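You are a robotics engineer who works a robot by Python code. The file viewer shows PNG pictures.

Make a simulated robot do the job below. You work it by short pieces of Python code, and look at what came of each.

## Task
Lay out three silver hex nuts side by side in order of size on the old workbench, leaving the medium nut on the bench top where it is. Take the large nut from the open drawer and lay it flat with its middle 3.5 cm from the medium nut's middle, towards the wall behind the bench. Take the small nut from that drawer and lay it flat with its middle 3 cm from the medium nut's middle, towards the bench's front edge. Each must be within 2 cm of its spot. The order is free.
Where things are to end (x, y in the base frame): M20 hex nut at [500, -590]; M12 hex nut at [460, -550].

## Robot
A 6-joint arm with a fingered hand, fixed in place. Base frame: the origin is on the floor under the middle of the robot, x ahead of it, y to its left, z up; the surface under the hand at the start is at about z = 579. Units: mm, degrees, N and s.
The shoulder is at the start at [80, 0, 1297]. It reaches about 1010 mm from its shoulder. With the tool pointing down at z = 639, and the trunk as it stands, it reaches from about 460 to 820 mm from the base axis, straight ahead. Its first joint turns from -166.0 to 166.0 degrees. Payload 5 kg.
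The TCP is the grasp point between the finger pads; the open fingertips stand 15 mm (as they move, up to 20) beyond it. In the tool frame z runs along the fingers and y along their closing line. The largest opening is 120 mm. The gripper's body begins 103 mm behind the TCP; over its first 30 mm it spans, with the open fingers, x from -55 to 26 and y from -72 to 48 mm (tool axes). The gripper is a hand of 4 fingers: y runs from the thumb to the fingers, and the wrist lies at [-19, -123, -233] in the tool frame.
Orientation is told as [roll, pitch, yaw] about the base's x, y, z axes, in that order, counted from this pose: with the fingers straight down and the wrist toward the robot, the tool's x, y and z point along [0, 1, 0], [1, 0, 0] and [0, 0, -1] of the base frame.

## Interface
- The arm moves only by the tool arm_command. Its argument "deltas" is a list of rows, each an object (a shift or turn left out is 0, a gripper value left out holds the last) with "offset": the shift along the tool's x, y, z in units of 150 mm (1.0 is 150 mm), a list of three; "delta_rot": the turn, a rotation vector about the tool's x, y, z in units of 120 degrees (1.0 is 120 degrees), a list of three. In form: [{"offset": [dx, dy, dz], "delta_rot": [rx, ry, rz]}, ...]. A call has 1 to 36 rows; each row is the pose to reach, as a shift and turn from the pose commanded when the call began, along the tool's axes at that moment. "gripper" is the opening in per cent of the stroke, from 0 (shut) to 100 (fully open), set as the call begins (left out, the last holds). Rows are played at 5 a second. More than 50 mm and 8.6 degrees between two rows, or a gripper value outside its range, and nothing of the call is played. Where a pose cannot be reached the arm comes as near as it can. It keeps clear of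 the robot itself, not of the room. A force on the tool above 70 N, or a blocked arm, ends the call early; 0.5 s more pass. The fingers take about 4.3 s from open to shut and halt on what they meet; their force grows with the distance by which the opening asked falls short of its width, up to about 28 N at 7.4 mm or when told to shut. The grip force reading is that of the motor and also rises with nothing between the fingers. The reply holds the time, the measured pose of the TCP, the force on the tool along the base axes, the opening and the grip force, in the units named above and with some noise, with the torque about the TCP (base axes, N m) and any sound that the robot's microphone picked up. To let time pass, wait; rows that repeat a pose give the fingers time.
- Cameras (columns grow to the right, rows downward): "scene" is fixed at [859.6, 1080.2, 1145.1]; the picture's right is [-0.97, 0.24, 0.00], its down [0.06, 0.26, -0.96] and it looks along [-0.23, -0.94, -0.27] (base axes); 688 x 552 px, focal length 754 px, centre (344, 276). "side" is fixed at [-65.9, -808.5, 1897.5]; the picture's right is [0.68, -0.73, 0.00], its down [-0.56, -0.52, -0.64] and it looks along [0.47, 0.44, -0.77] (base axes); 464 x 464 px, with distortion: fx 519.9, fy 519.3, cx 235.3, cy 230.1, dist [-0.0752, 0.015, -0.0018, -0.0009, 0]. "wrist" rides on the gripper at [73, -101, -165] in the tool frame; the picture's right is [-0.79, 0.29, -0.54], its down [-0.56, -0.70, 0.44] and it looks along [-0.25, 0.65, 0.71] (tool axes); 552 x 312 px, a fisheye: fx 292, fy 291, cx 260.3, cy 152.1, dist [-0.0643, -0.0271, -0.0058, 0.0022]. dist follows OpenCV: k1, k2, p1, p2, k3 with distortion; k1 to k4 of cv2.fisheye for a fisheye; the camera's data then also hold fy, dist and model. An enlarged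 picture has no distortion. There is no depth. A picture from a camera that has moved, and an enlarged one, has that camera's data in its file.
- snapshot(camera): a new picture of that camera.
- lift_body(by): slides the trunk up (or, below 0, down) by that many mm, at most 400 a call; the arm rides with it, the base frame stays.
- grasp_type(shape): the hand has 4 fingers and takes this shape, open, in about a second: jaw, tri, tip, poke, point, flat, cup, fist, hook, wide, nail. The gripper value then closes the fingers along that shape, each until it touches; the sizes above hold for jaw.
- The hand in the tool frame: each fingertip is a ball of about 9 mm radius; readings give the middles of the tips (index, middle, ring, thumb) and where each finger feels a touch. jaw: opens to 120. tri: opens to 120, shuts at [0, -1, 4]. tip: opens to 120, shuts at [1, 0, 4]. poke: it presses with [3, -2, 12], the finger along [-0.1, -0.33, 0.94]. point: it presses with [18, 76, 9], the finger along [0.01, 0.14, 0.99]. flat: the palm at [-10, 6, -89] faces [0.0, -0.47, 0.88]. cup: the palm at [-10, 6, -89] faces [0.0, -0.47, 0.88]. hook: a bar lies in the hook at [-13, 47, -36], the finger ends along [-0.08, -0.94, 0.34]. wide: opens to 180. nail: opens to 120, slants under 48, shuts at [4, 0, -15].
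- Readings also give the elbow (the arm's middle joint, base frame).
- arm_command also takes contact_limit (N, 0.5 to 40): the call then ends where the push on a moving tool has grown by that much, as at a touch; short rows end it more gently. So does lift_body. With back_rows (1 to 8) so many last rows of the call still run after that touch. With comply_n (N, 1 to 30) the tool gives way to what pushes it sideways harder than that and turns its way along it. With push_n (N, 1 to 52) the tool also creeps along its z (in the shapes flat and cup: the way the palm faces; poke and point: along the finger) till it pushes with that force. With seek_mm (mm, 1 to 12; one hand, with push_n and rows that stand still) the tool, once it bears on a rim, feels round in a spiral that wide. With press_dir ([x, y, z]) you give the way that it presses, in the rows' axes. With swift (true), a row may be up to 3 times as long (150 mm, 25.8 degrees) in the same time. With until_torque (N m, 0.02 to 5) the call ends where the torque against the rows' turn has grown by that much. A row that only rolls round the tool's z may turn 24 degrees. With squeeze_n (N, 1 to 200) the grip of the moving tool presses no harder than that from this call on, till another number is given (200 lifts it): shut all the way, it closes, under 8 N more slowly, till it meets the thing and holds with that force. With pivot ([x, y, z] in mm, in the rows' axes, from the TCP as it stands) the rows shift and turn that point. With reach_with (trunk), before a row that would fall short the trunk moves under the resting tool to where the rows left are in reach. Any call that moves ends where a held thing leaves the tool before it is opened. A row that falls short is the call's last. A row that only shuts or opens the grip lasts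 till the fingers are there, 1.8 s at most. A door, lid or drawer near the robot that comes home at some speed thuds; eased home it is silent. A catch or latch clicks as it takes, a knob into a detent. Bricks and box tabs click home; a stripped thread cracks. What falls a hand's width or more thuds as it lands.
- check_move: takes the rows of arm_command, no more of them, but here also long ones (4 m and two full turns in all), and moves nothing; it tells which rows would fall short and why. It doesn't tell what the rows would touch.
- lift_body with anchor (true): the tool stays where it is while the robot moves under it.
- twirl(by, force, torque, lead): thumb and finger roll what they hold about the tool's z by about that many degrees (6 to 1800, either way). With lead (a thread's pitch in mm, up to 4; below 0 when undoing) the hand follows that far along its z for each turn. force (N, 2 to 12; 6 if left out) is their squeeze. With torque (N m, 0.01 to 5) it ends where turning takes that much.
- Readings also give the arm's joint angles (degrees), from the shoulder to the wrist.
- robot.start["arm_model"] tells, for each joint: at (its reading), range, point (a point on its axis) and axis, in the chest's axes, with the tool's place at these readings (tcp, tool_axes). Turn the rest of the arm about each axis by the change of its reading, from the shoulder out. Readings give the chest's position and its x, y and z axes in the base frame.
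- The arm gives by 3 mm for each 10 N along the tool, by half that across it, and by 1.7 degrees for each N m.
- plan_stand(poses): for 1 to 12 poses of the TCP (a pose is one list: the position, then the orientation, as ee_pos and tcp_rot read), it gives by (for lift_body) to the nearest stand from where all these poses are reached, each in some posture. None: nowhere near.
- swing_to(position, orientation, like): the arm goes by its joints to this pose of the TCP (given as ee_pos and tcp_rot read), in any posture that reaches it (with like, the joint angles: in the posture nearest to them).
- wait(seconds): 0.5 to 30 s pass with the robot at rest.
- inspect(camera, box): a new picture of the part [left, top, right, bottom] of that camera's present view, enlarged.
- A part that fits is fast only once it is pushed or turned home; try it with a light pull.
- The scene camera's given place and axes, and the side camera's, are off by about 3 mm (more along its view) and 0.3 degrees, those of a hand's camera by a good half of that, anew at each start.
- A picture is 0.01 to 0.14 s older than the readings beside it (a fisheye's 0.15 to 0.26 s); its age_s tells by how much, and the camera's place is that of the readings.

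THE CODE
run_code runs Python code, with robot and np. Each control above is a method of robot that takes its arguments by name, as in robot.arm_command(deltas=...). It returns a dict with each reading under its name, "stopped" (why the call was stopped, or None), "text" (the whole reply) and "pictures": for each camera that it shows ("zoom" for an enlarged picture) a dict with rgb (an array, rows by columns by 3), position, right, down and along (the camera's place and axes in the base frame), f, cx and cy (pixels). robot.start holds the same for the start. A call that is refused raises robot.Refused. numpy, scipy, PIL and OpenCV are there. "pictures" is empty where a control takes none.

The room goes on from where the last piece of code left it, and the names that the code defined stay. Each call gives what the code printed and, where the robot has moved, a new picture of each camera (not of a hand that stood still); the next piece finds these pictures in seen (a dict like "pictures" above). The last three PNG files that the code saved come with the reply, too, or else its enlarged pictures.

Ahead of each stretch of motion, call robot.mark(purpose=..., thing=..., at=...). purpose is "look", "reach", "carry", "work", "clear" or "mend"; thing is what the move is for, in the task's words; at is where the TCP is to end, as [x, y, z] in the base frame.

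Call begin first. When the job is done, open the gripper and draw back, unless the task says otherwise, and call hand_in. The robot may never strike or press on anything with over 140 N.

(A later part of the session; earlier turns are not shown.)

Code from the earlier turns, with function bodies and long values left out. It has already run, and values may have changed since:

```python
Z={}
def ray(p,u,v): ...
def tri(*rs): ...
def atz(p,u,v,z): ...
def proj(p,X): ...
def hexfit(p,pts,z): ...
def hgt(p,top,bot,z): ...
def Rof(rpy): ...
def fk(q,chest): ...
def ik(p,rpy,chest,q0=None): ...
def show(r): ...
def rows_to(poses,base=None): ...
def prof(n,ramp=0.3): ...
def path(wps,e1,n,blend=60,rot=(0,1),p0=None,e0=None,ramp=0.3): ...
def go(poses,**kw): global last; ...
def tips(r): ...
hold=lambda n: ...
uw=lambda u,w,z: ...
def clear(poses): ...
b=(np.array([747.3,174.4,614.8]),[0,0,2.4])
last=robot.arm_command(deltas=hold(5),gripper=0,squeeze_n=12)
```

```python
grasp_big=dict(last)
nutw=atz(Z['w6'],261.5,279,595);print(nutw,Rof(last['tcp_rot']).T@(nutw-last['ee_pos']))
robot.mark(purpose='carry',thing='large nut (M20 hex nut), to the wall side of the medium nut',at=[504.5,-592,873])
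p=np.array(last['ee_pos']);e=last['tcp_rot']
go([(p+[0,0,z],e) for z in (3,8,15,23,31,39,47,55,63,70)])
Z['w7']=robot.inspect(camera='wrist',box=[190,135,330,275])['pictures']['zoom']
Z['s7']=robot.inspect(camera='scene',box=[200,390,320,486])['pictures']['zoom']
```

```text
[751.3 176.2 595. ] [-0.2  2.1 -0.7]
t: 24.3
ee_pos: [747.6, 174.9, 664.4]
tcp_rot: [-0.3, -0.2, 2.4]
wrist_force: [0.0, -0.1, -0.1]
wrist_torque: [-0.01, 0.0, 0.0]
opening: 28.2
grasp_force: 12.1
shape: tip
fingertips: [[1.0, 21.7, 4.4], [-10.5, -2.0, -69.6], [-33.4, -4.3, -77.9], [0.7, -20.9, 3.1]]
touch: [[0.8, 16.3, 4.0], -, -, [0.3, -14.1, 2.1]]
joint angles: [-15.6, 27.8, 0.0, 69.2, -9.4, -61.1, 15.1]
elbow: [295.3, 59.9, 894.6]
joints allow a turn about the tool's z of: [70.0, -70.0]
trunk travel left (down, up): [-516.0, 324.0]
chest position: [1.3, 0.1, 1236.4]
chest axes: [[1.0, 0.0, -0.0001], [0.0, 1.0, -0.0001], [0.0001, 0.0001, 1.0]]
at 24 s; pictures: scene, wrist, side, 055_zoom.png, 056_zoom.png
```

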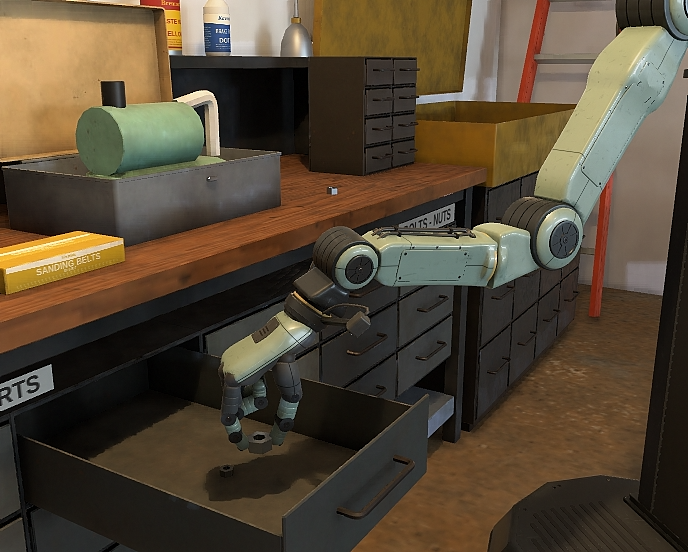

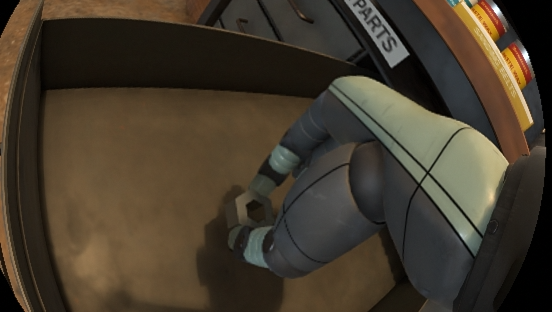

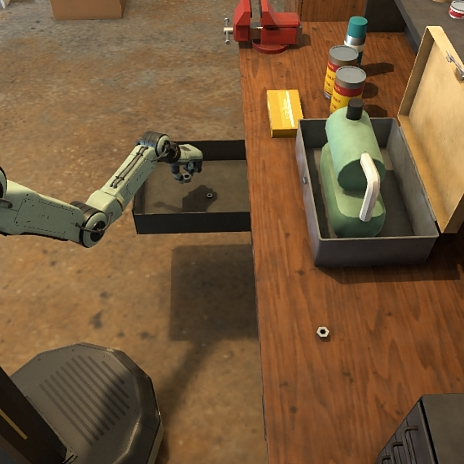

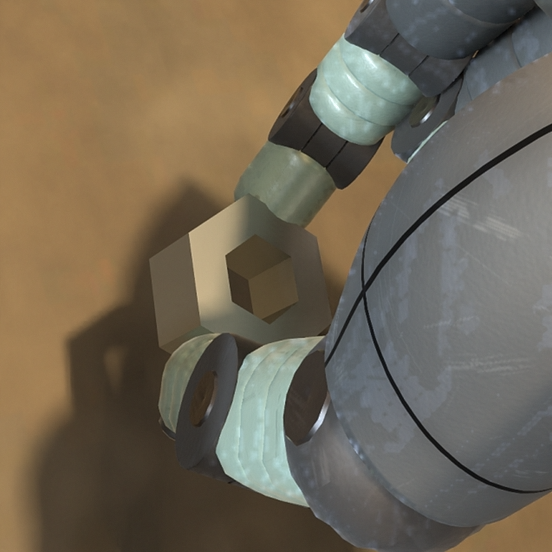

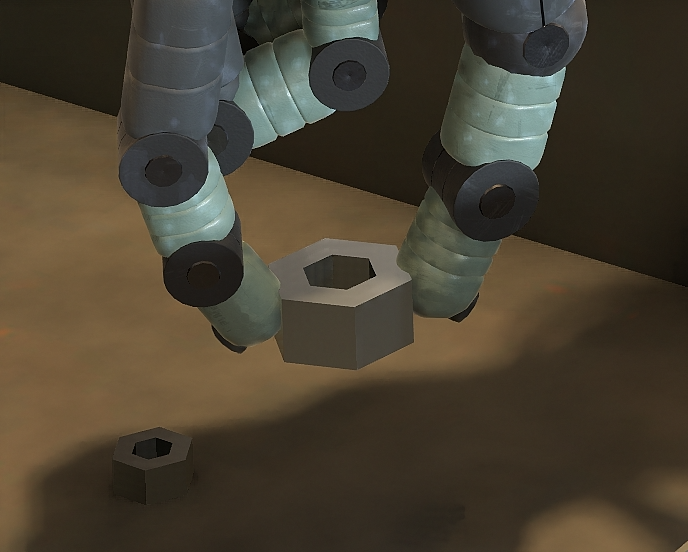

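```python
ps=path([[748,160,908],uw(50,622,908),[503.3,-592.8,912],[503.3,-592.8,897]],[0,0,15],36,blend=[150,160,15],rot=(.70,.98),ramp=.17)
clear(ps[20:31])
t=robot.check_move(deltas=rows_to(ps))['text'];print(t)
if t.startswith('every row'):
    go(ps)
    Z['w4']=robot.inspect(camera='wrist',box=[130,130,310,310])['pictures']['zoom']
    Z['s4']=robot.inspect(camera='scene',box=[280,140,370,212])['pictures']['zoom']
    Z['d4']=robot.inspect(camera='side',box=[295,285,385,375])['pictures']['zoom']
```

```text
[ 569.3 -209.7  908. ] [  32.5   25.     0.   120.1   21.6 -111.6  -20.9] 0.0 {'bench': 54, 'toolbox': 93, 'green': 143, 'sand': 296, 'cab': 492}
[ 555.4 -238.5  908. ] [  36.7   25.5    0.   119.2   24.1 -112.2  -23.5] 0.0 {'bench': 54, 'toolbox': 82, 'green': 132, 'sand': 322, 'cab': 461}
[ 541.5 -267.4  908. ] [  40.8   26.2    0.   117.8   26.4 -112.6  -26.1] 0.0 {'bench': 54, 'toolbox': 71, 'green': 121, 'sand': 349, 'cab': 430}
[ 528.3 -296.6  908. ] [  44.6   27.2    0.   115.9   28.5 -112.8  -28.8] 0.0 {'bench': 54, 'toolbox': 60, 'green': 112, 'sand': 376, 'cab': 399}
[ 516.4 -326.3  908.1] [  48.3   28.6    0.   113.2   30.4 -112.9  -31.7] 0.0 {'bench': 54, 'toolbox': 48, 'green': 109, 'sand': 403, 'cab': 367}
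[ 505.9 -356.6  908.3] [  51.7   30.5    0.   109.6   32.4 -112.8  -35.2] 0.0 {'bench': 54, 'toolbox': 34, 'green': 113, 'sand': 430, 'cab': 334}
[ 497.2 -387.4  908.5] [  54.7   32.9    0.   104.9   34.4 -112.6  -39.3] 0.0 {'bench': 54, 'toolbox': 32, 'green': 122, 'sand': 456, 'cab': 299}
[ 490.9 -418.7  908.8] [  57.4   35.8    0.    99.2   36.  -112.2  -43.8] 0.0 {'bench': 54, 'toolbox': 40, 'green': 130, 'sand': 481, 'cab': 263}
[ 487.4 -450.6  909.2] [  59.5   39.2    0.    92.4   37.1 -111.4  -48.7] 0.0 {'bench': 55, 'toolbox': 48, 'green': 138, 'sand': 505, 'cab': 226}
[ 487.5 -482.5  909.7] [  61.2   43.2    0.    84.4   37.7 -110.   -53.7] 0.0 {'bench': 55, 'toolbox': 54, 'green': 144, 'sand': 527, 'cab': 191}
[ 491.5 -513.9  910.3] [  62.3   47.7    0.    75.3   37.7 -107.8  -58.6] 0.0 {'bench': 56, 'toolbox': 61, 'green': 149, 'sand': 546, 'cab': 157}
every row is in reach
fingertips at the last pose, as now bent (base frame): [[523.0, -586.0, 891.0], [503.0, -604.0, 965.0], [506.0, -627.0, 972.0], [482.0, -598.0, 892.0]]
t: 31.9
ee_pos: [502.1, -593.7, 895.4]
tcp_rot: [0.2, 0.1, 14.9]
wrist_force: [0.9, 0.1, -0.8]
wrist_torque: [0.0, -0.01, -0.01]
opening: 27.9
grasp_force: 11.5
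shape: tip
fingertips: [[1.0, 21.7, 4.4], [-10.5, -2.0, -69.6], [-33.4, -4.3, -77.9], [-0.2, -21.2, 3.1]]
touch: [[0.4, 16.0, 3.6], -, -, [0.8, -14.3, 2.8]]
joint angles: [64.4, 61.4, 0.0, 44.0, 36.4, -96.1, -72.2]
elbow: [243.2, -340.2, 1075.8]
joints allow a turn about the tool's z of: [170.0, -10.0]
trunk travel left (down, up): [-516.0, 324.0]
chest position: [1.2, -0.3, 1236.5]
chest axes: [[1.0, 0.0, 0.0], [0.0, 1.0, 0.0002], [0.0, -0.0002, 1.0]]
at 32 s; pictures: scene, wrist, side, 060_zoom.png, 061_zoom.png, 062_zoom.png
```

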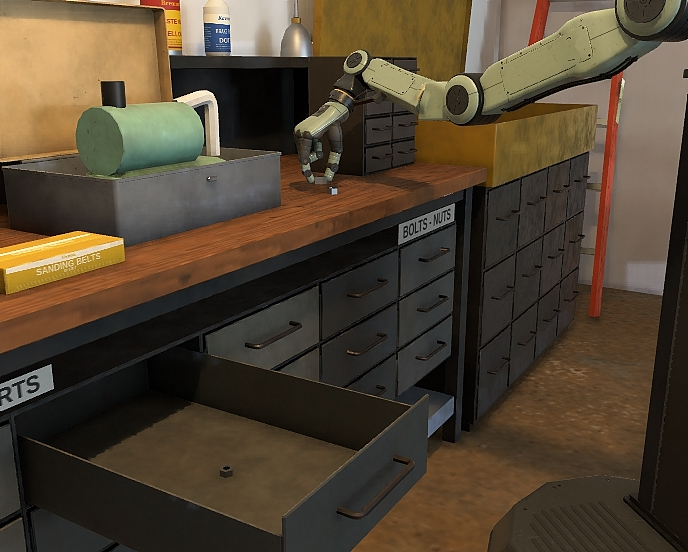

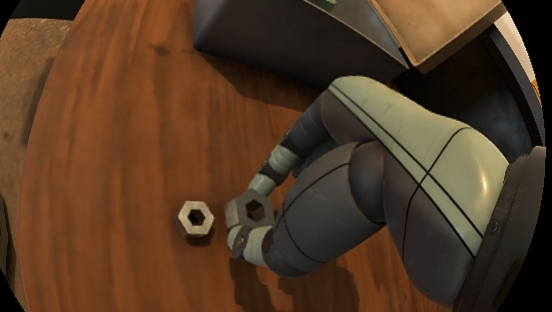

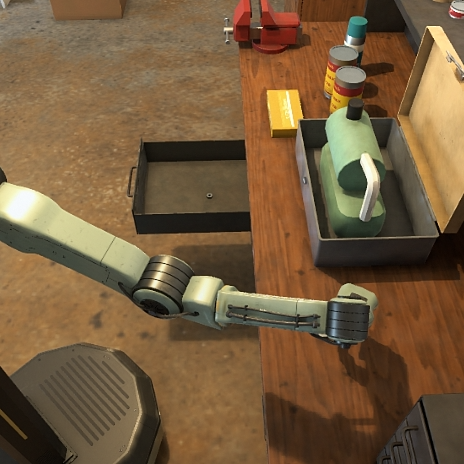

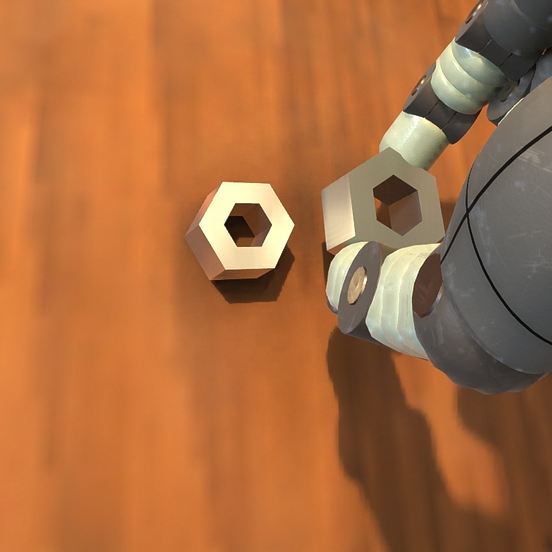

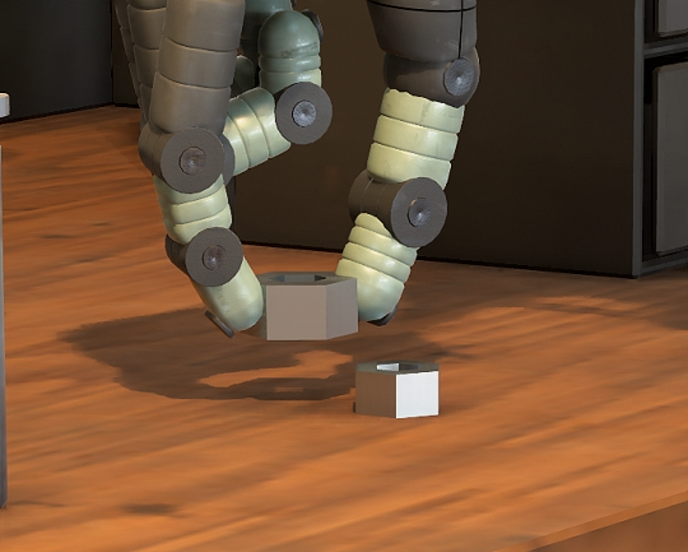

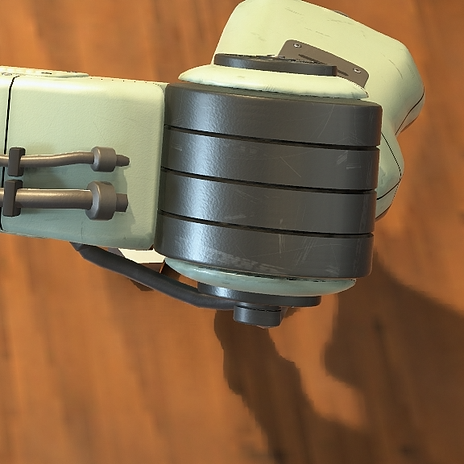

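```python
for z in (868,870,872): hexfit(Z['w4'],[(223,181),(270,183),(295,226),(274,268),(224,269),(199,225)],z)
print('held',atz(Z['w4'],397.5,205.5,896.1))
print(tri(ray(Z['w4'],247.5,225),ray(Z['si_m'],229.5,228)))
print(proj(Z['s4'],[[503.4,-593.4,896.1],[479.5,-567.5,870]]))
```

```text
centre [ 480.7 -568.3  868. ] AF 25.3 r [14.6 14.8 14.7 14.4 14.6 14.4] vertex angle 14.3
centre [ 479.7 -568.1  870. ] AF 25.0 r [14.5 14.6 14.5 14.3 14.4 14.3] vertex angle 14.3
centre [ 478.7 -567.9  872. ] AF 24.7 r [14.3 14.5 14.4 14.1 14.3 14.1] vertex angle 14.3
held [ 502.7 -593.4  896.1]
(array([ 479. , -567.9,  870.3]), [0.2, 0.2])
[[329.  279. ]
 [427.2 376.9]]
at 32 s; pictures: none, as the robot has not moved
```

```python
b=(np.array([502.9,-593.1,896.5]),[0,0,15])
last=robot.arm_command(deltas=rows_to(path([[503.2,-593,869]],[0,0,15],8,p0=b[0],e0=b[1]),base=b),contact_limit=3);print(last['text'])
Z['s8']=robot.inspect(camera='scene',box=[280,140,370,212])['pictures']['zoom']
Z['w8']=robot.inspect(camera='wrist',box=[130,130,310,310])['pictures']['zoom']
```

```text
t: 33.9
ee_pos: [502.2, -593.9, 875.2]
tcp_rot: [0.2, 0.1, 14.9]
wrist_force: [0.1, 0.3, 0.8]
wrist_torque: [0.02, 0.01, 0.0]
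opening: 28.1
grasp_force: 12.3
shape: tip
fingertips: [[1.0, 21.7, 4.4], [-10.5, -2.0, -69.6], [-33.4, -4.3, -77.9], [1.0, -21.4, 3.0]]
touch: [[1.1, 15.8, 5.6], -, -, [1.2, -15.2, 3.6]]
joint angles: [64.3, 60.7, 0.0, 41.9, 36.3, -93.9, -73.8]
elbow: [241.7, -336.0, 1073.1]
joints allow a turn about the tool's z of: [160.0, -10.0]
trunk travel left (down, up): [-516.0, 324.0]
chest position: [1.1, -0.1, 1236.4]
chest axes: [[1.0, 0.0, 0.0001], [0.0, 1.0, 0.0001], [-0.0001, -0.0001, 1.0]]
stopped in row 7: the force on the tool changed by as much as was asked; the commanded pose now lies on the row's line, as far along as the tool got
at 34 s; pictures: scene, wrist, side, 065_zoom.png, 066_zoom.png
```

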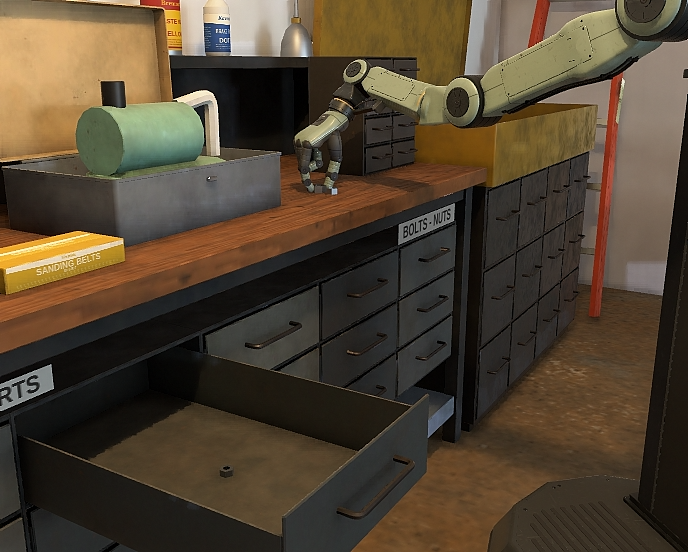

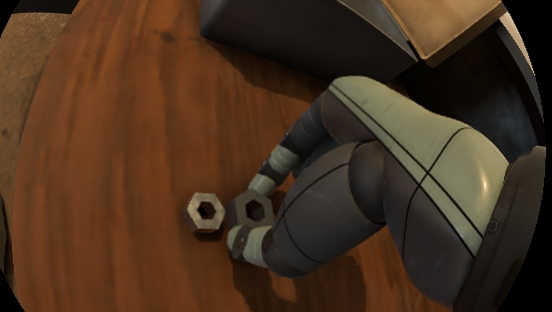

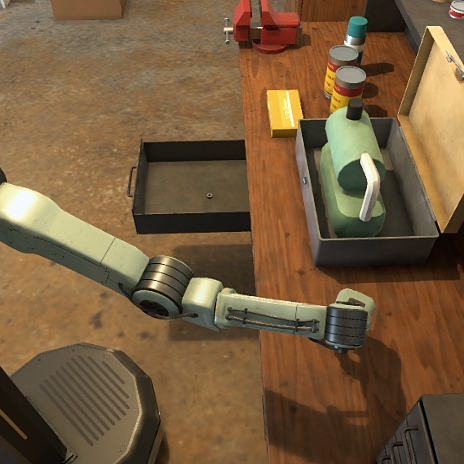

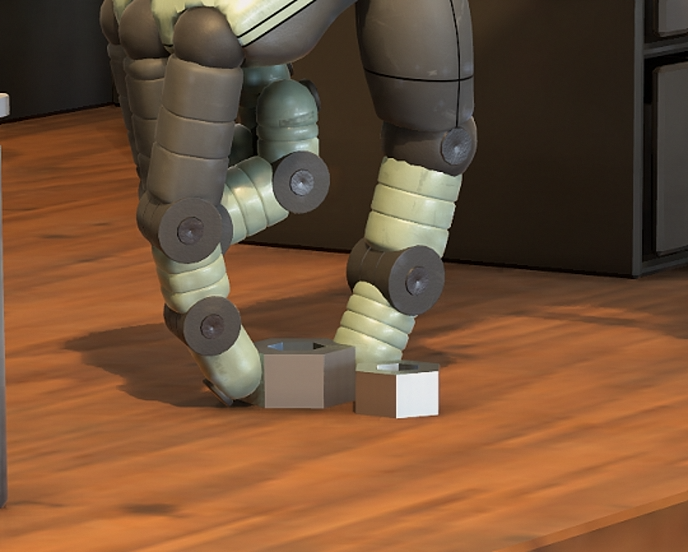

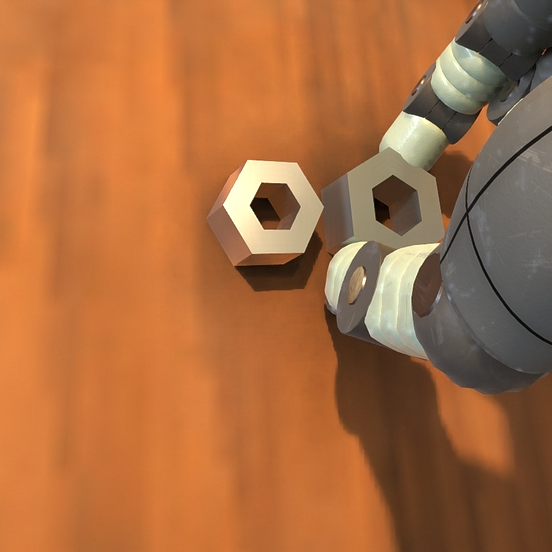

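```python
robot.mark(purpose='clear',thing='large nut (M20 hex nut)',at=[502,-593,912])
last=robot.arm_command(deltas=hold(2),gripper=34);show(last)
go(path([[502.2,-593.5,912]],[0,0,15],4))
robot.mark(purpose='reach',thing='small nut (M12 hex nut) in the open drawer',at=[789.5,107,574])
last=robot.grasp_type(shape='nail');show(last)
Z['w9']=robot.inspect(camera='wrist',box=[130,130,310,310])['pictures']['zoom']
ps=path([uw(50,618,910),[775,115,905],[789.5,107,700],[789.5,107,615]],[0,0,-15.3],36,blend=[160,150,60],rot=(.02,.4),ramp=.15)
clear(ps)
print(robot.check_move(deltas=rows_to(ps))['text'])
```

```text
{'stopped': None, 't': 35.6, 'ee_pos': [503.2, -591.7, 875.0], 'tcp_rot': [0.2, 0.1, 14.9], 'wrist_force': [1.0, 0.2, -0.1], 'opening': 39.6, 'grasp_force': 0.1, 'fingertips': [[0.7, 26.5, 3.9], [-10.7, -4.5, -59.2], [-32.9, -7.6, -68.2], [1.2, -21.6, 1.5]], 'joint angles': [64.3, 60.5, 0.0, 42.4, 36.3, -94.0, -73.6], 'chest position': [1.3, -0.3, 1236.4]}
t: 36.9
ee_pos: [500.5, -594.0, 912.5]
tcp_rot: [0.2, 0.1, 14.9]
wrist_force: [0.1, 0.1, -0.1]
wrist_torque: [0.0, 0.0, -0.03]
opening: 40.4
grasp_force: 0.1
shape: tip
fingertips: [[-0.2, 29.9, 5.7], [-11.8, -5.8, -56.4], [-32.7, -7.9, -66.1], [-0.6, -29.8, 4.1]]
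joint angles: [64.4, 62.4, 0.0, 44.8, 36.6, -97.5, -71.2]
elbow: [241.9, -342.3, 1082.5]
joints allow a turn about the tool's z of: [170.0, -10.0]
trunk travel left (down, up): [-516.0, 324.0]
chest position: [1.2, -0.2, 1236.4]
chest axes: [[1.0, 0.0, 0.0], [0.0, 1.0, 0.0002], [0.0, -0.0002, 1.0]]
{'stopped': None, 't': 37.8, 'ee_pos': [500.5, -594.1, 912.2], 'tcp_rot': [0.2, 0.1, 14.9], 'wrist_force': [-0.9, 0.1, -0.7], 'opening': 112.0, 'grasp_force': 0.1, 'fingertips': [[0.2, 62.0, 5.3], [-11.8, -5.8, -56.4], [-32.7, -7.9, -66.1], [-0.1, -67.5, 2.1]], 'joint angles': [64.4, 62.4, 0.0, 44.7, 36.6, -97.5, -71.2], 'chest position': [1.3, -0.3, 1236.4]}
[ 499.8 -589.5  912.1] [ 64.5  61.    0.   47.6  36.7 -98.9 -70.3] 0.0 {'bench': 57, 'toolbox': 107, 'green': 182, 'sand': 593, 'cab': 83}
[ 497.9 -576.1  912. ] [  64.2   58.2    0.    53.6   37.  -101.2  -68.1] 0.0 {'bench': 57, 'toolbox': 99, 'green': 174, 'sand': 585, 'cab': 95}
[ 494.8 -555.1  911.8] [  63.6   54.3    0.    61.7   37.4 -104.1  -64.9] 0.0 {'bench': 57, 'toolbox': 86, 'green': 164, 'sand': 572, 'cab': 115}
[ 491.7 -528.1  911.4] [  62.8   49.9    0.    70.9   37.7 -107.   -60.6] 0.0 {'bench': 57, 'toolbox': 69, 'green': 154, 'sand': 556, 'cab': 142}
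[ 490.1 -497.2  911.1] [  61.6   45.4    0.    80.2   37.6 -109.1  -55.4] 0.0 {'bench': 56, 'toolbox': 55, 'green': 144, 'sand': 536, 'cab': 175}
[ 490.7 -465.3  910.7] [  59.9   41.2    0.    88.8   36.9 -110.5  -49.7] 0.0 {'bench': 56, 'toolbox': 48, 'green': 137, 'sand': 514, 'cab': 212}
[ 493.7 -433.5  910.4] [  57.9   37.3    0.    96.4   35.4 -111.3  -43.9] 0.0 {'bench': 56, 'toolbox': 42, 'green': 129, 'sand': 490, 'cab': 250}
[ 499.  -402.   910.1] [  55.2   34.     0.   103.2   33.1 -111.6  -38. ] 0.0 {'bench': 55, 'toolbox': 34, 'green': 123, 'sand': 466, 'cab': 289}
[ 506.7 -370.9  909.7] [  52.    31.     0.   108.9   30.1 -111.5  -32.3] 0.0 {'bench': 55, 'toolbox': 29, 'green': 117, 'sand': 441, 'cab': 329}
[ 516.7 -340.6  909.4] [  48.3   28.6    0.   113.6   26.3 -111.3  -26.7] 0.0 {'bench': 55, 'toolbox': 36, 'green': 112, 'sand': 416, 'cab': 368}
[ 528.8 -311.   909.1] [  44.    26.7    0.   117.1   22.1 -111.   -21.5] 0.0 {'bench': 55, 'toolbox': 48, 'green': 109, 'sand': 390, 'cab': 406}
[ 542.8 -282.3  908.8] [  39.4   25.5    0.   119.6   17.6 -110.5  -16.7] 0.0 {'bench': 54, 'toolbox': 59, 'green': 111, 'sand': 363, 'cab': 443}
[ 558.6 -254.4  908.6] [  34.6   24.8    0.   120.8   13.3 -110.   -12.5] 0.0 {'bench': 54, 'toolbox': 68, 'green': 118, 'sand': 335, 'cab': 478}
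[ 574.7 -226.9  908.3] [  30.    24.5    0.   121.3    9.6 -109.5   -8.9] 0.0 {'bench': 54, 'toolbox': 76, 'green': 126, 'sand': 307, 'cab': 512}
[ 590.9 -199.3  908. ] [  25.6   24.6    0.   121.1    6.5 -109.    -6.1] 0.0 {'bench': 54, 'toolbox': 84, 'green': 134, 'sand': 279, 'cab': 543}
[ 607.1 -171.7  907.8] [  21.4   24.9    0.   120.4    3.9 -108.4   -3.7] 0.0 {'bench': 53, 'toolbox': 92, 'green': 142, 'sand': 251, 'cab': 574}
[ 623.2 -144.1  907.5] [  17.3   25.5    0.   119.2    1.2 -107.7   -1.2] 0.0 {'bench': 53, 'toolbox': 100, 'green': 150, 'sand': 225, 'cab': 604}
[ 639.4 -116.5  907.2] [  13.3   26.3    0.   117.6   -1.3 -106.9    1.3] 0.0 {'bench': 53, 'toolbox': 108, 'green': 158, 'sand': 200, 'cab': 635}
[655.5 -88.9 907. ] [   9.4   27.3    0.   115.6   -3.7 -106.     3.7] 0.0 {'bench': 54, 'toolbox': 116, 'green': 166, 'sand': 178, 'cab': 661}
[671.7 -61.3 906.7] [   5.8   28.5    0.   113.2   -5.9 -105.     6.1] 0.0 {'bench': 57, 'toolbox': 125, 'green': 175, 'sand': 159, 'cab': 684}
[687.9 -33.7 906.4] [   2.3   29.9    0.   110.4   -8.  -103.8    8.5] 0.0 {'bench': 60, 'toolbox': 133, 'green': 183, 'sand': 144, 'cab': 702}
[704.   -6.2 906. ] [  -0.9   31.5    0.   107.2   -9.9 -102.6   10.9] 0.0 {'bench': 64, 'toolbox': 141, 'green': 191, 'sand': 135, 'cab': 716}
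[720.3  21.3 903.6] [  -3.9   33.1    0.   103.4  -11.6 -100.9   13.3] 0.0 {'bench': 67, 'toolbox': 149, 'green': 199, 'sand': 127, 'cab': 730}
[736.6  48.  897.4] [ -6.7  34.6   0.   99.1 -13.2 -98.6  15.9] 0.0 {'bench': 65, 'toolbox': 156, 'green': 207, 'sand': 117, 'cab': 743}
[752.3  73.2 885.7] [ -9.1  35.8   0.   94.3 -14.4 -95.5  18.5] 0.0 {'bench': 56, 'toolbox': 163, 'green': 218, 'sand': 106, 'cab': 755}
[766.4  94.2 866.4] [-10.9  36.5   0.   89.2 -15.4 -91.6  21. ] 0.0 {'bench': 41, 'toolbox': 169, 'green': 230, 'sand': 104, 'cab': 765}
[776.6 107.2 839.3] [-12.   36.4   0.   84.4 -16.  -87.1  23.2] 0.0 {'bench': 26, 'toolbox': 174, 'green': 238, 'sand': 105, 'cab': 769}
[781.7 111.  808.1] [-12.2  35.5   0.   80.5 -16.3 -82.5  24.8] 0.0 {'bench': 25, 'toolbox': 175, 'green': 239, 'sand': 104, 'cab': 769}
[784.1 110.  776.3] [-12.1  34.3   0.   76.9 -16.4 -78.   26. ] 0.0 {'bench': 22, 'toolbox': 173, 'green': 237, 'sand': 101, 'cab': 767}
[786.3 108.8 744.4] [-11.9  33.6   0.   72.8 -16.7 -73.3  27.3] 0.0 {'bench': 20, 'toolbox': 171, 'green': 236, 'sand': 99, 'cab': 766}
[788.  107.9 712.5] [-11.8  33.1   0.   68.2 -17.2 -68.4  28.7] 0.0 {'bench': 18, 'toolbox': 169, 'green': 234, 'sand': 97, 'cab': 765}
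[789.  107.3 681.6] [-11.7  33.1   0.   63.1 -17.8 -63.5  30.3] 0.0 {'bench': 17, 'toolbox': 170, 'green': 234, 'sand': 98, 'cab': 764}
[789.4 107.  654.4] [-11.7  33.4   0.   58.  -18.6 -58.9  32. ] 0.0 {'bench': 16, 'toolbox': 175, 'green': 238, 'sand': 107, 'cab': 765}
[789.5 107.  633.1] [-11.7  33.9   0.   53.5 -19.5 -55.1  33.6] 0.0 {'bench': 20, 'toolbox': 182, 'green': 243, 'sand': 118, 'cab': 765}
[789.5 107.  619.6] [-11.7  34.4   0.   50.2 -20.1 -52.6  34.7] 0.0 {'bench': 30, 'toolbox': 187, 'green': 247, 'sand': 126, 'cab': 766}
[789.5 107.  615. ] [-11.7  34.7   0.   49.  -20.4 -51.7  35.1] 0.0 {'bench': 34, 'toolbox': 189, 'green': 249, 'sand': 130, 'cab': 766}
every row is in reach
fingertips at the last pose, as now bent (base frame): [[852.0, 90.0, 610.0], [783.0, 96.0, 670.0], [774.0, 77.0, 680.0], [724.0, 124.0, 611.0]]
at 38 s; pictures: scene, wrist, side, 071_zoom.png
```

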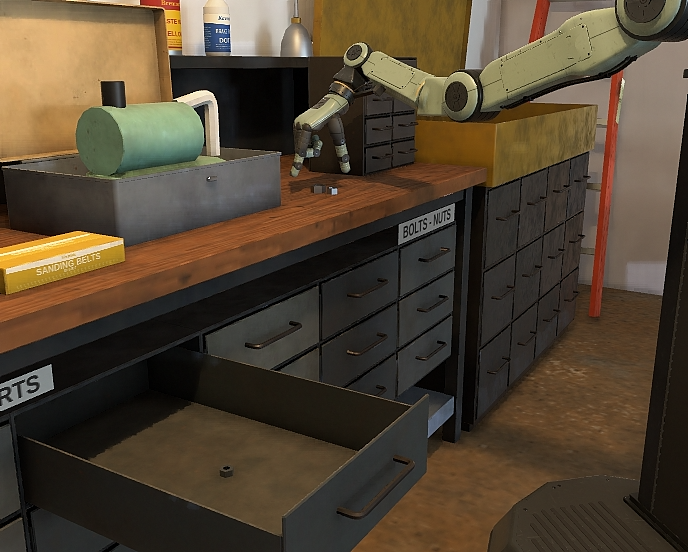

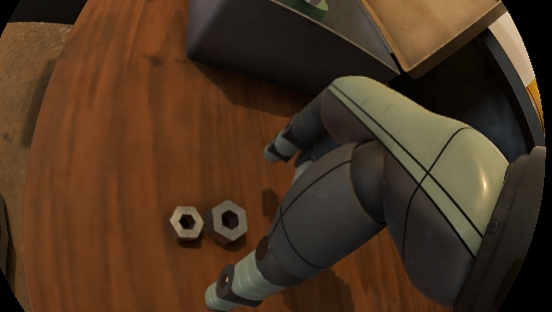

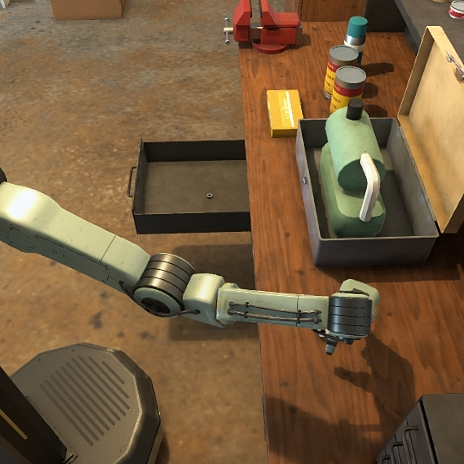

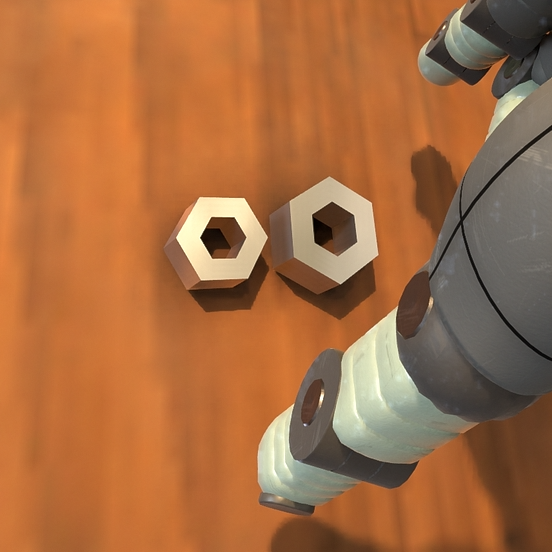

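```python
mm=atz(Z['w9'],222.5,238.5,872.5);bb=atz(Z['w9'],334.5,229,875.5);print(mm,bb,np.linalg.norm((mm-bb)[:2]))
ps=path([uw(50,615,910),[745,125,905],[789.8,106.3,650],[789.8,106.3,605]],[0,0,-15.3],36,blend=[160,150,30],rot=(.02,.4),ramp=.15)
clear(ps[22:])
t=robot.check_move(deltas=rows_to(ps))['text'];print(t)
if t.startswith('every row'):
    go(ps,gripper=25)
    Z['w10']=robot.inspect(camera='wrist',box=[190,145,310,265])['pictures']['zoom']
    Z['s10']=robot.inspect(camera='scene',box=[175,415,285,503])['pictures']['zoom']
    print(tips(last))
```

```text
[ 476.3 -565.3  872.5] [ 503.6 -589.5  875.5] 36.43779632527696
[698.3  34.2 901.9] [  -5.6   30.7    0.   107.7  -12.7 -103.    14.1] 0.0 {'bench': 75, 'toolbox': 173, 'green': 223, 'sand': 150, 'cab': 736}
[714.   60.8 893.3] [  -8.4   32.     0.   103.4  -14.2 -100.4   16.7] 0.0 {'bench': 71, 'toolbox': 181, 'green': 231, 'sand': 140, 'cab': 749}
[729.6  84.4 878.2] [-10.6  32.8   0.   98.6 -15.4 -97.   19.3] 0.0 {'bench': 62, 'toolbox': 187, 'green': 240, 'sand': 131, 'cab': 759}
[743.7 102.4 855.8] [-12.2  33.2   0.   93.4 -16.2 -92.7  21.8] 0.0 {'bench': 51, 'toolbox': 190, 'green': 248, 'sand': 127, 'cab': 767}
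[755.1 112.8 827.7] [-13.   33.1   0.   88.4 -16.6 -88.   23.9] 0.0 {'bench': 45, 'toolbox': 191, 'green': 252, 'sand': 124, 'cab': 770}
[763.5 116.1 796.9] [-13.1  32.6   0.   83.7 -16.8 -83.   25.5] 0.0 {'bench': 41, 'toolbox': 189, 'green': 251, 'sand': 120, 'cab': 770}
[769.5 114.8 765.4] [-12.9  32.    0.   79.3 -16.9 -78.1  26.7] 0.0 {'bench': 36, 'toolbox': 185, 'green': 247, 'sand': 115, 'cab': 768}
[775.1 112.4 733.8] [-12.5  31.7   0.   74.3 -17.1 -73.1  28. ] 0.0 {'bench': 30, 'toolbox': 180, 'green': 243, 'sand': 109, 'cab': 766}
[780.6 110.1 702.3] [-12.2  31.9   0.   68.7 -17.5 -67.7  29.3] 0.0 {'bench': 25, 'toolbox': 175, 'green': 239, 'sand': 104, 'cab': 765}
[785.9 107.9 671.7] [-11.9  32.6   0.   62.3 -18.1 -62.3  30.9] 0.0 {'bench': 20, 'toolbox': 173, 'green': 237, 'sand': 103, 'cab': 764}
[788.9 106.7 644.6] [-11.7  33.5   0.   56.2 -18.9 -57.3  32.6] 0.0 {'bench': 16, 'toolbox': 178, 'green': 240, 'sand': 112, 'cab': 765}
[789.8 106.3 623.2] [-11.6  34.3   0.   51.1 -19.9 -53.2  34.3] 0.0 {'bench': 27, 'toolbox': 185, 'green': 245, 'sand': 124, 'cab': 765}
[789.8 106.3 609.7] [-11.6  35.    0.   47.5 -20.7 -50.5  35.6] 0.0 {'bench': 38, 'toolbox': 191, 'green': 250, 'sand': 133, 'cab': 766}
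[789.8 106.3 605. ] [-11.6  35.3   0.   46.2 -21.  -49.6  36.1] 0.0 {'bench': 43, 'toolbox': 194, 'green': 252, 'sand': 136, 'cab': 766}
every row is in reach
fingertips at the last pose, as now bent (base frame): [[852.0, 89.0, 600.0], [783.0, 95.0, 660.0], [775.0, 76.0, 670.0], [725.0, 124.0, 601.0]]
t: 45.4
ee_pos: [792.1, 106.5, 604.1]
tcp_rot: [-0.1, -0.3, -15.3]
wrist_force: [0.1, 0.0, 0.3]
wrist_torque: [0.04, 0.0, 0.01]
opening: 30.5
grasp_force: 0.1
shape: nail
fingertips: [[4.0, 24.2, -15.5], [-11.8, -5.8, -56.4], [-33.0, -8.2, -65.0], [3.5, -24.9, -17.7]]
joint angles: [-11.6, 35.8, 0.0, 45.0, -21.4, -48.7, 36.4]
elbow: [345.7, 53.6, 928.2]
joints allow a turn about the tool's z of: [20.0, -60.0]
trunk travel left (down, up): [-516.0, 324.0]
chest position: [1.3, 0.1, 1236.4]
chest axes: [[1.0, 0.0, -0.0001], [0.0, 1.0, 0.0], [0.0001, 0.0, 1.0]]
[[816.4 104.  619.7]
 [768.9 116.5 621.7]]
at 45 s; pictures: scene, wrist, side, 076_zoom.png, 077_zoom.png
```

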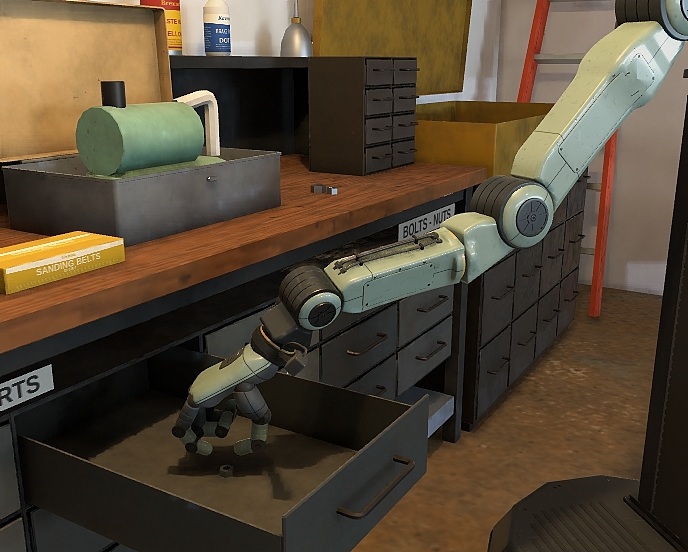

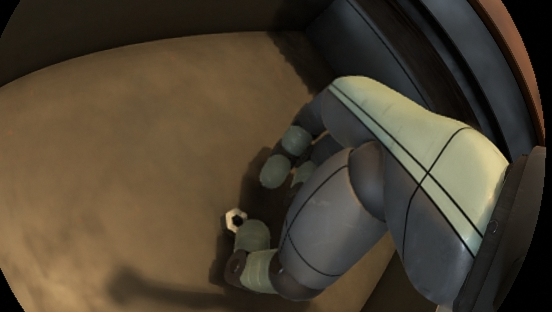

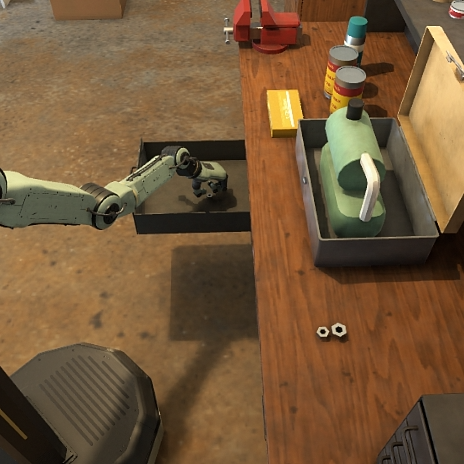

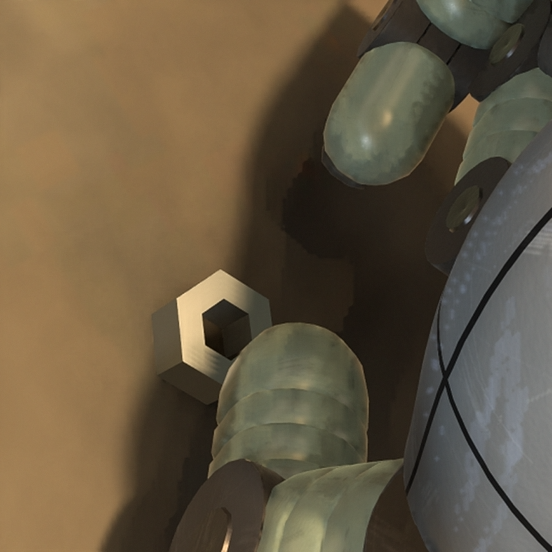

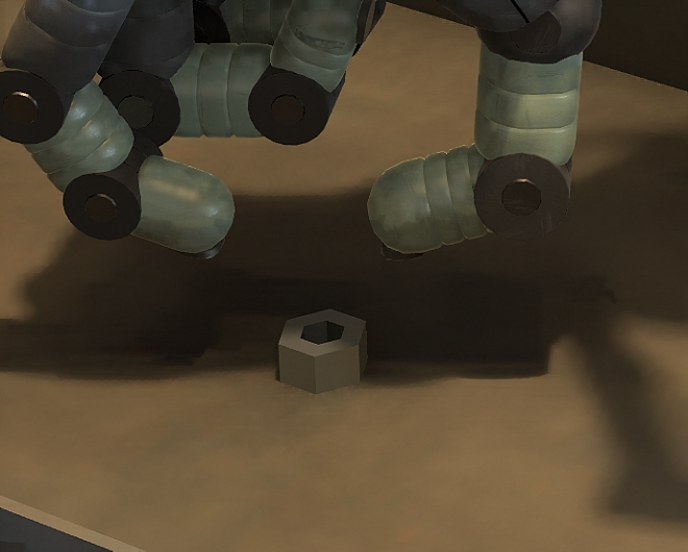

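```python
n=atz(Z['w10'],225,328,588.8);mid=tips(last).mean(0);d=n-mid;print(n,mid,d,Rof(last['tcp_rot']).T@d)
Rt=Rof([0,0,-15.3]);dt=Rt.T@d
shift=Rt@np.array([np.clip(dt[0],-2,2),(dt[1]-3.5)/2,0]);print(shift)
p=np.array(last['ee_pos']);tg=p+shift
go(path([[tg[0],tg[1],592],[tg[0],tg[1],577]],last['tcp_rot'],5,blend=8))
last=robot.arm_command(deltas=hold(6),push_n=3);show(last);print(last.get('mean force'))
Z['w11']=robot.inspect(camera='wrist',box=[200,145,320,265])['pictures']['zoom']
Z['s11']=robot.inspect(camera='scene',box=[175,425,285,513])['pictures']['zoom']
```

```text
[788.  112.  588.8] [792.7 110.3 620.7] [ -4.7   1.8 -31.9] [ 0.5 -5.1 31.9]
[-4.   1.6  0. ]
t: 46.8
ee_pos: [786.2, 109.2, 578.2]
tcp_rot: [0.0, -0.3, -15.3]
wrist_force: [0.0, -0.3, -0.4]
wrist_torque: [0.02, -0.03, -0.01]
opening: 30.5
grasp_force: 0.1
shape: nail
fingertips: [[4.0, 24.2, -15.5], [-11.8, -5.8, -56.4], [-33.0, -8.2, -65.0], [3.5, -24.9, -17.7]]
joint angles: [-11.8, 37.2, 0.0, 37.6, -23.8, -43.2, 40.0]
elbow: [351.5, 58.3, 936.3]
joints allow a turn about the tool's z of: [20.0, -50.0]
trunk travel left (down, up): [-516.0, 324.0]
chest position: [1.3, 0.1, 1236.4]
chest axes: [[1.0, 0.0, -0.0001], [0.0, 1.0, -0.0001], [0.0001, 0.0001, 1.0]]
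{'stopped': None, 't': 48.5, 'ee_pos': [787.1, 107.0, 572.3], 'tcp_rot': [0.0, -0.4, -15.3], 'wrist_force': [-0.4, -0.2, 3.3], 'opening': 29.9, 'grasp_force': 0.0, 'fingertips': [[4.0, 24.2, -15.5], [-11.8, -5.8, -56.4], [-33.0, -8.2, -65.0], [3.5, -24.9, -17.7]], 'joint angles': [-11.8, 38.0, 0.0, 35.3, -24.6, -41.6, 40.9], 'chest position': [0.8, 0.0, 1236.5]}
[-0.17, -0.14, 1.04]
at 49 s; pictures: scene, wrist, side, 081_zoom.png, 082_zoom.png
```

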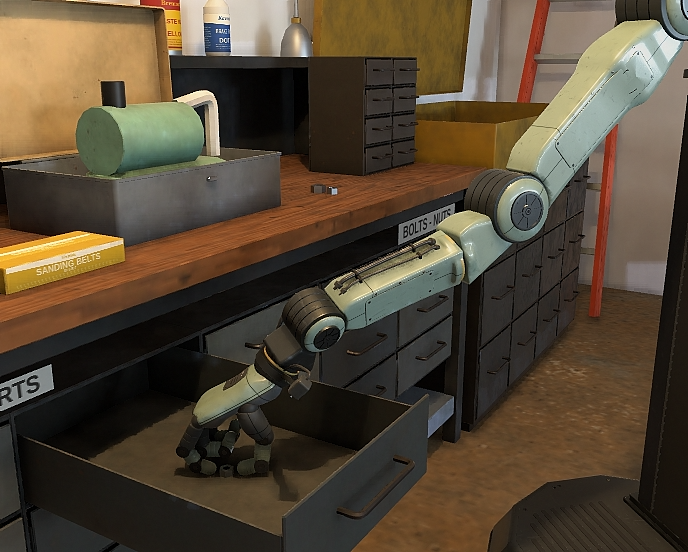

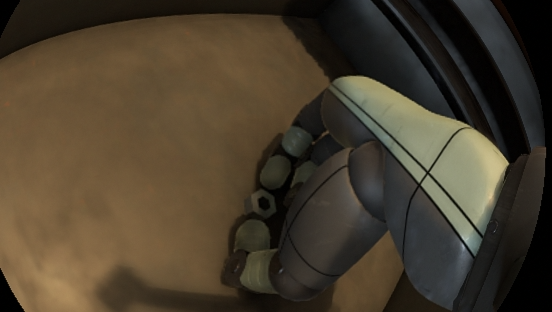

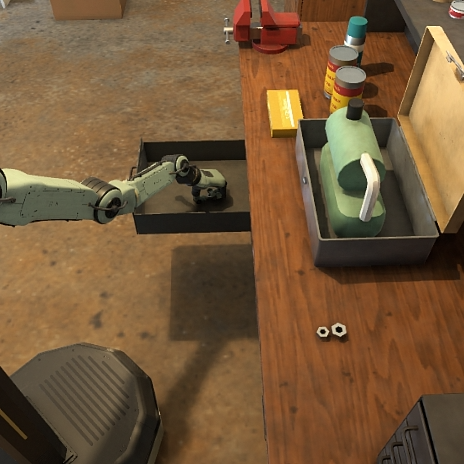

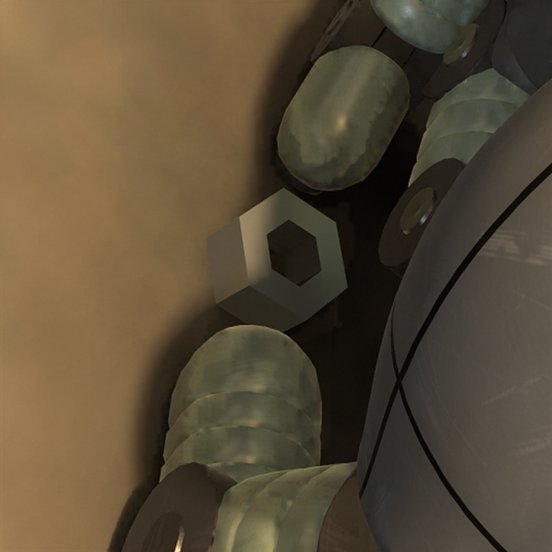

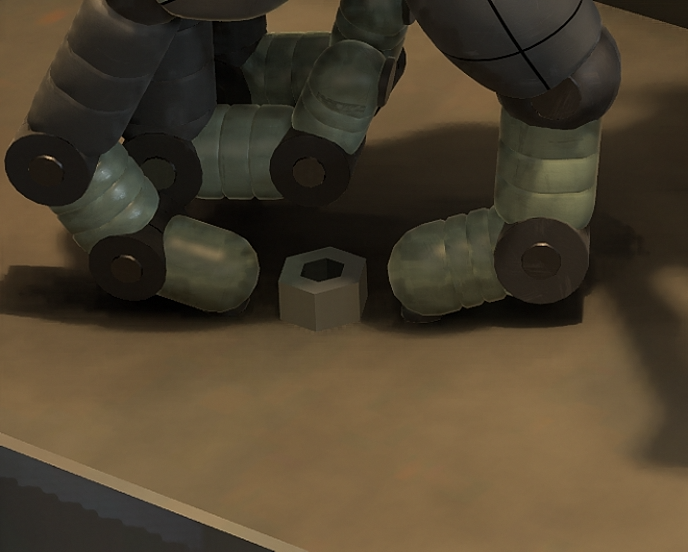

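```python
last=robot.arm_command(deltas=hold(4),push_n=3,gripper=0,squeeze_n=8);print(last['text'])
Z['w12']=robot.inspect(camera='wrist',box=[220,160,300,240])['pictures']['zoom']
Z['s12']=robot.inspect(camera='scene',box=[175,425,285,513])['pictures']['zoom']
```

```text
t: 50.6
ee_pos: [786.6, 106.8, 571.9]
tcp_rot: [0.0, -0.4, -15.3]
wrist_force: [1.0, -0.9, 3.8]
mean force: [0.25, -0.53, 3.11]
wrist_torque: [0.0, -0.04, -0.01]
opening: 14.2
grasp_force: 7.7
shape: nail
fingertips: [[3.8, 13.9, -15.0], [-10.7, -3.8, -68.5], [-33.0, -6.4, -74.2], [3.0, -17.1, -16.4]]
touch: [[5.3, 8.7, -11.5], -, -, [2.8, -10.8, -16.8]]
joint angles: [-11.8, 37.9, 0.0, 35.3, -24.6, -41.6, 41.0]
elbow: [355.1, 58.6, 939.0]
joints allow a turn about the tool's z of: [10.0, -40.0]
trunk travel left (down, up): [-516.0, 324.0]
chest position: [0.8, -0.1, 1236.5]
chest axes: [[1.0, -0.0001, 0.0004], [0.0001, 1.0, 0.0001], [-0.0004, -0.0001, 1.0]]
at 51 s; pictures: scene, wrist, side, 085_zoom.png, 086_zoom.png
```

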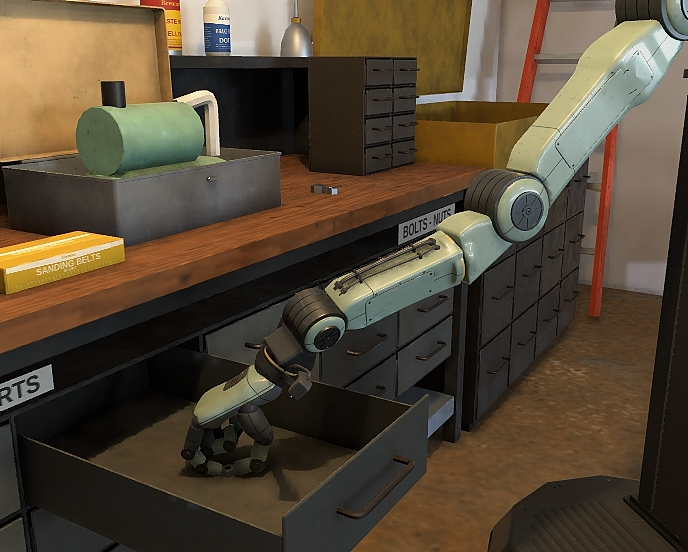

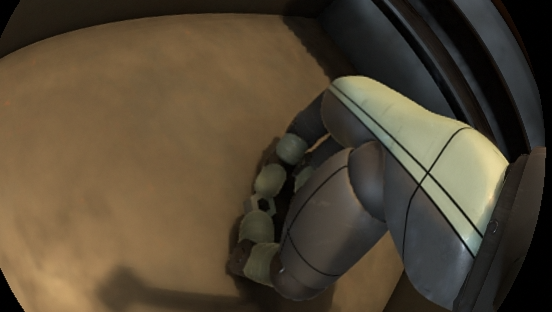

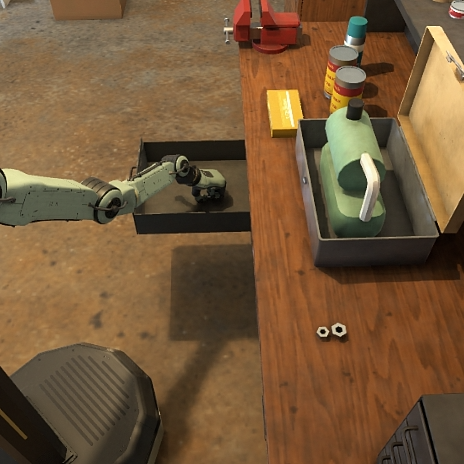

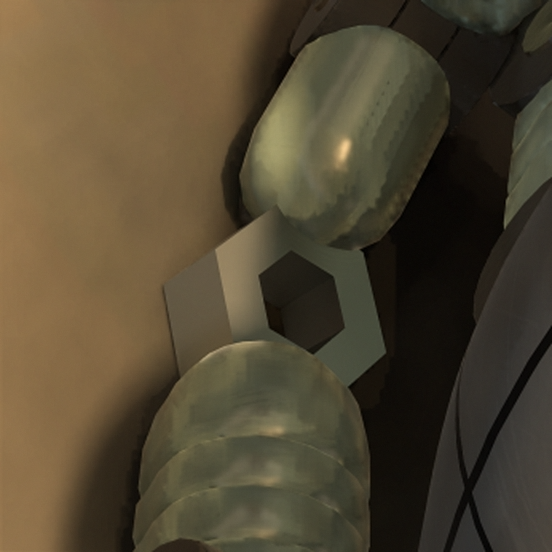

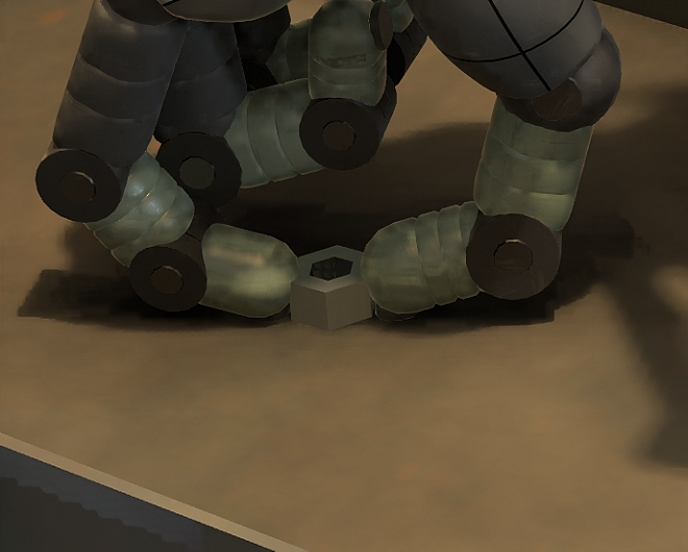

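```python
grasp_small=dict(last)
robot.mark(purpose='carry',thing='small nut (M12 hex nut), to the front side of the medium nut',at=[460,-549,853])
p=np.array(last['ee_pos']);e=last['tcp_rot']
go([(p+[0,0,z],e) for z in (4,10,18,26,34,42,50,58,66,74)])
Z['w13']=robot.inspect(camera='wrist',box=[220,160,300,240])['pictures']['zoom']
Z['s13']=robot.inspect(camera='scene',box=[173,381,283,469])['pictures']['zoom']
```

```text
t: 53.1
ee_pos: [786.8, 108.2, 644.2]
tcp_rot: [0.0, -0.3, -15.3]
wrist_force: [0.8, 0.8, 0.3]
wrist_torque: [0.0, -0.03, -0.02]
opening: 12.9
grasp_force: 7.9
shape: nail
fingertips: [[3.8, 13.9, -15.0], [-11.5, -3.4, -69.9], [-33.3, -4.7, -76.8], [3.0, -17.1, -16.4]]
touch: [[4.3, 8.3, -13.8], -, -, [3.0, -10.0, -15.6]]
joint angles: [-11.8, 33.1, 0.0, 56.6, -19.2, -57.1, 32.8]
elbow: [331.2, 53.5, 916.5]
joints allow a turn about the tool's z of: [40.0, -70.0]
trunk travel left (down, up): [-516.0, 324.0]
chest position: [1.3, 0.0, 1236.4]
chest axes: [[1.0, 0.0, -0.0001], [0.0, 1.0, 0.0], [0.0001, 0.0, 1.0]]
at 53 s; pictures: scene, wrist, side, 089_zoom.png, 090_zoom.png
```

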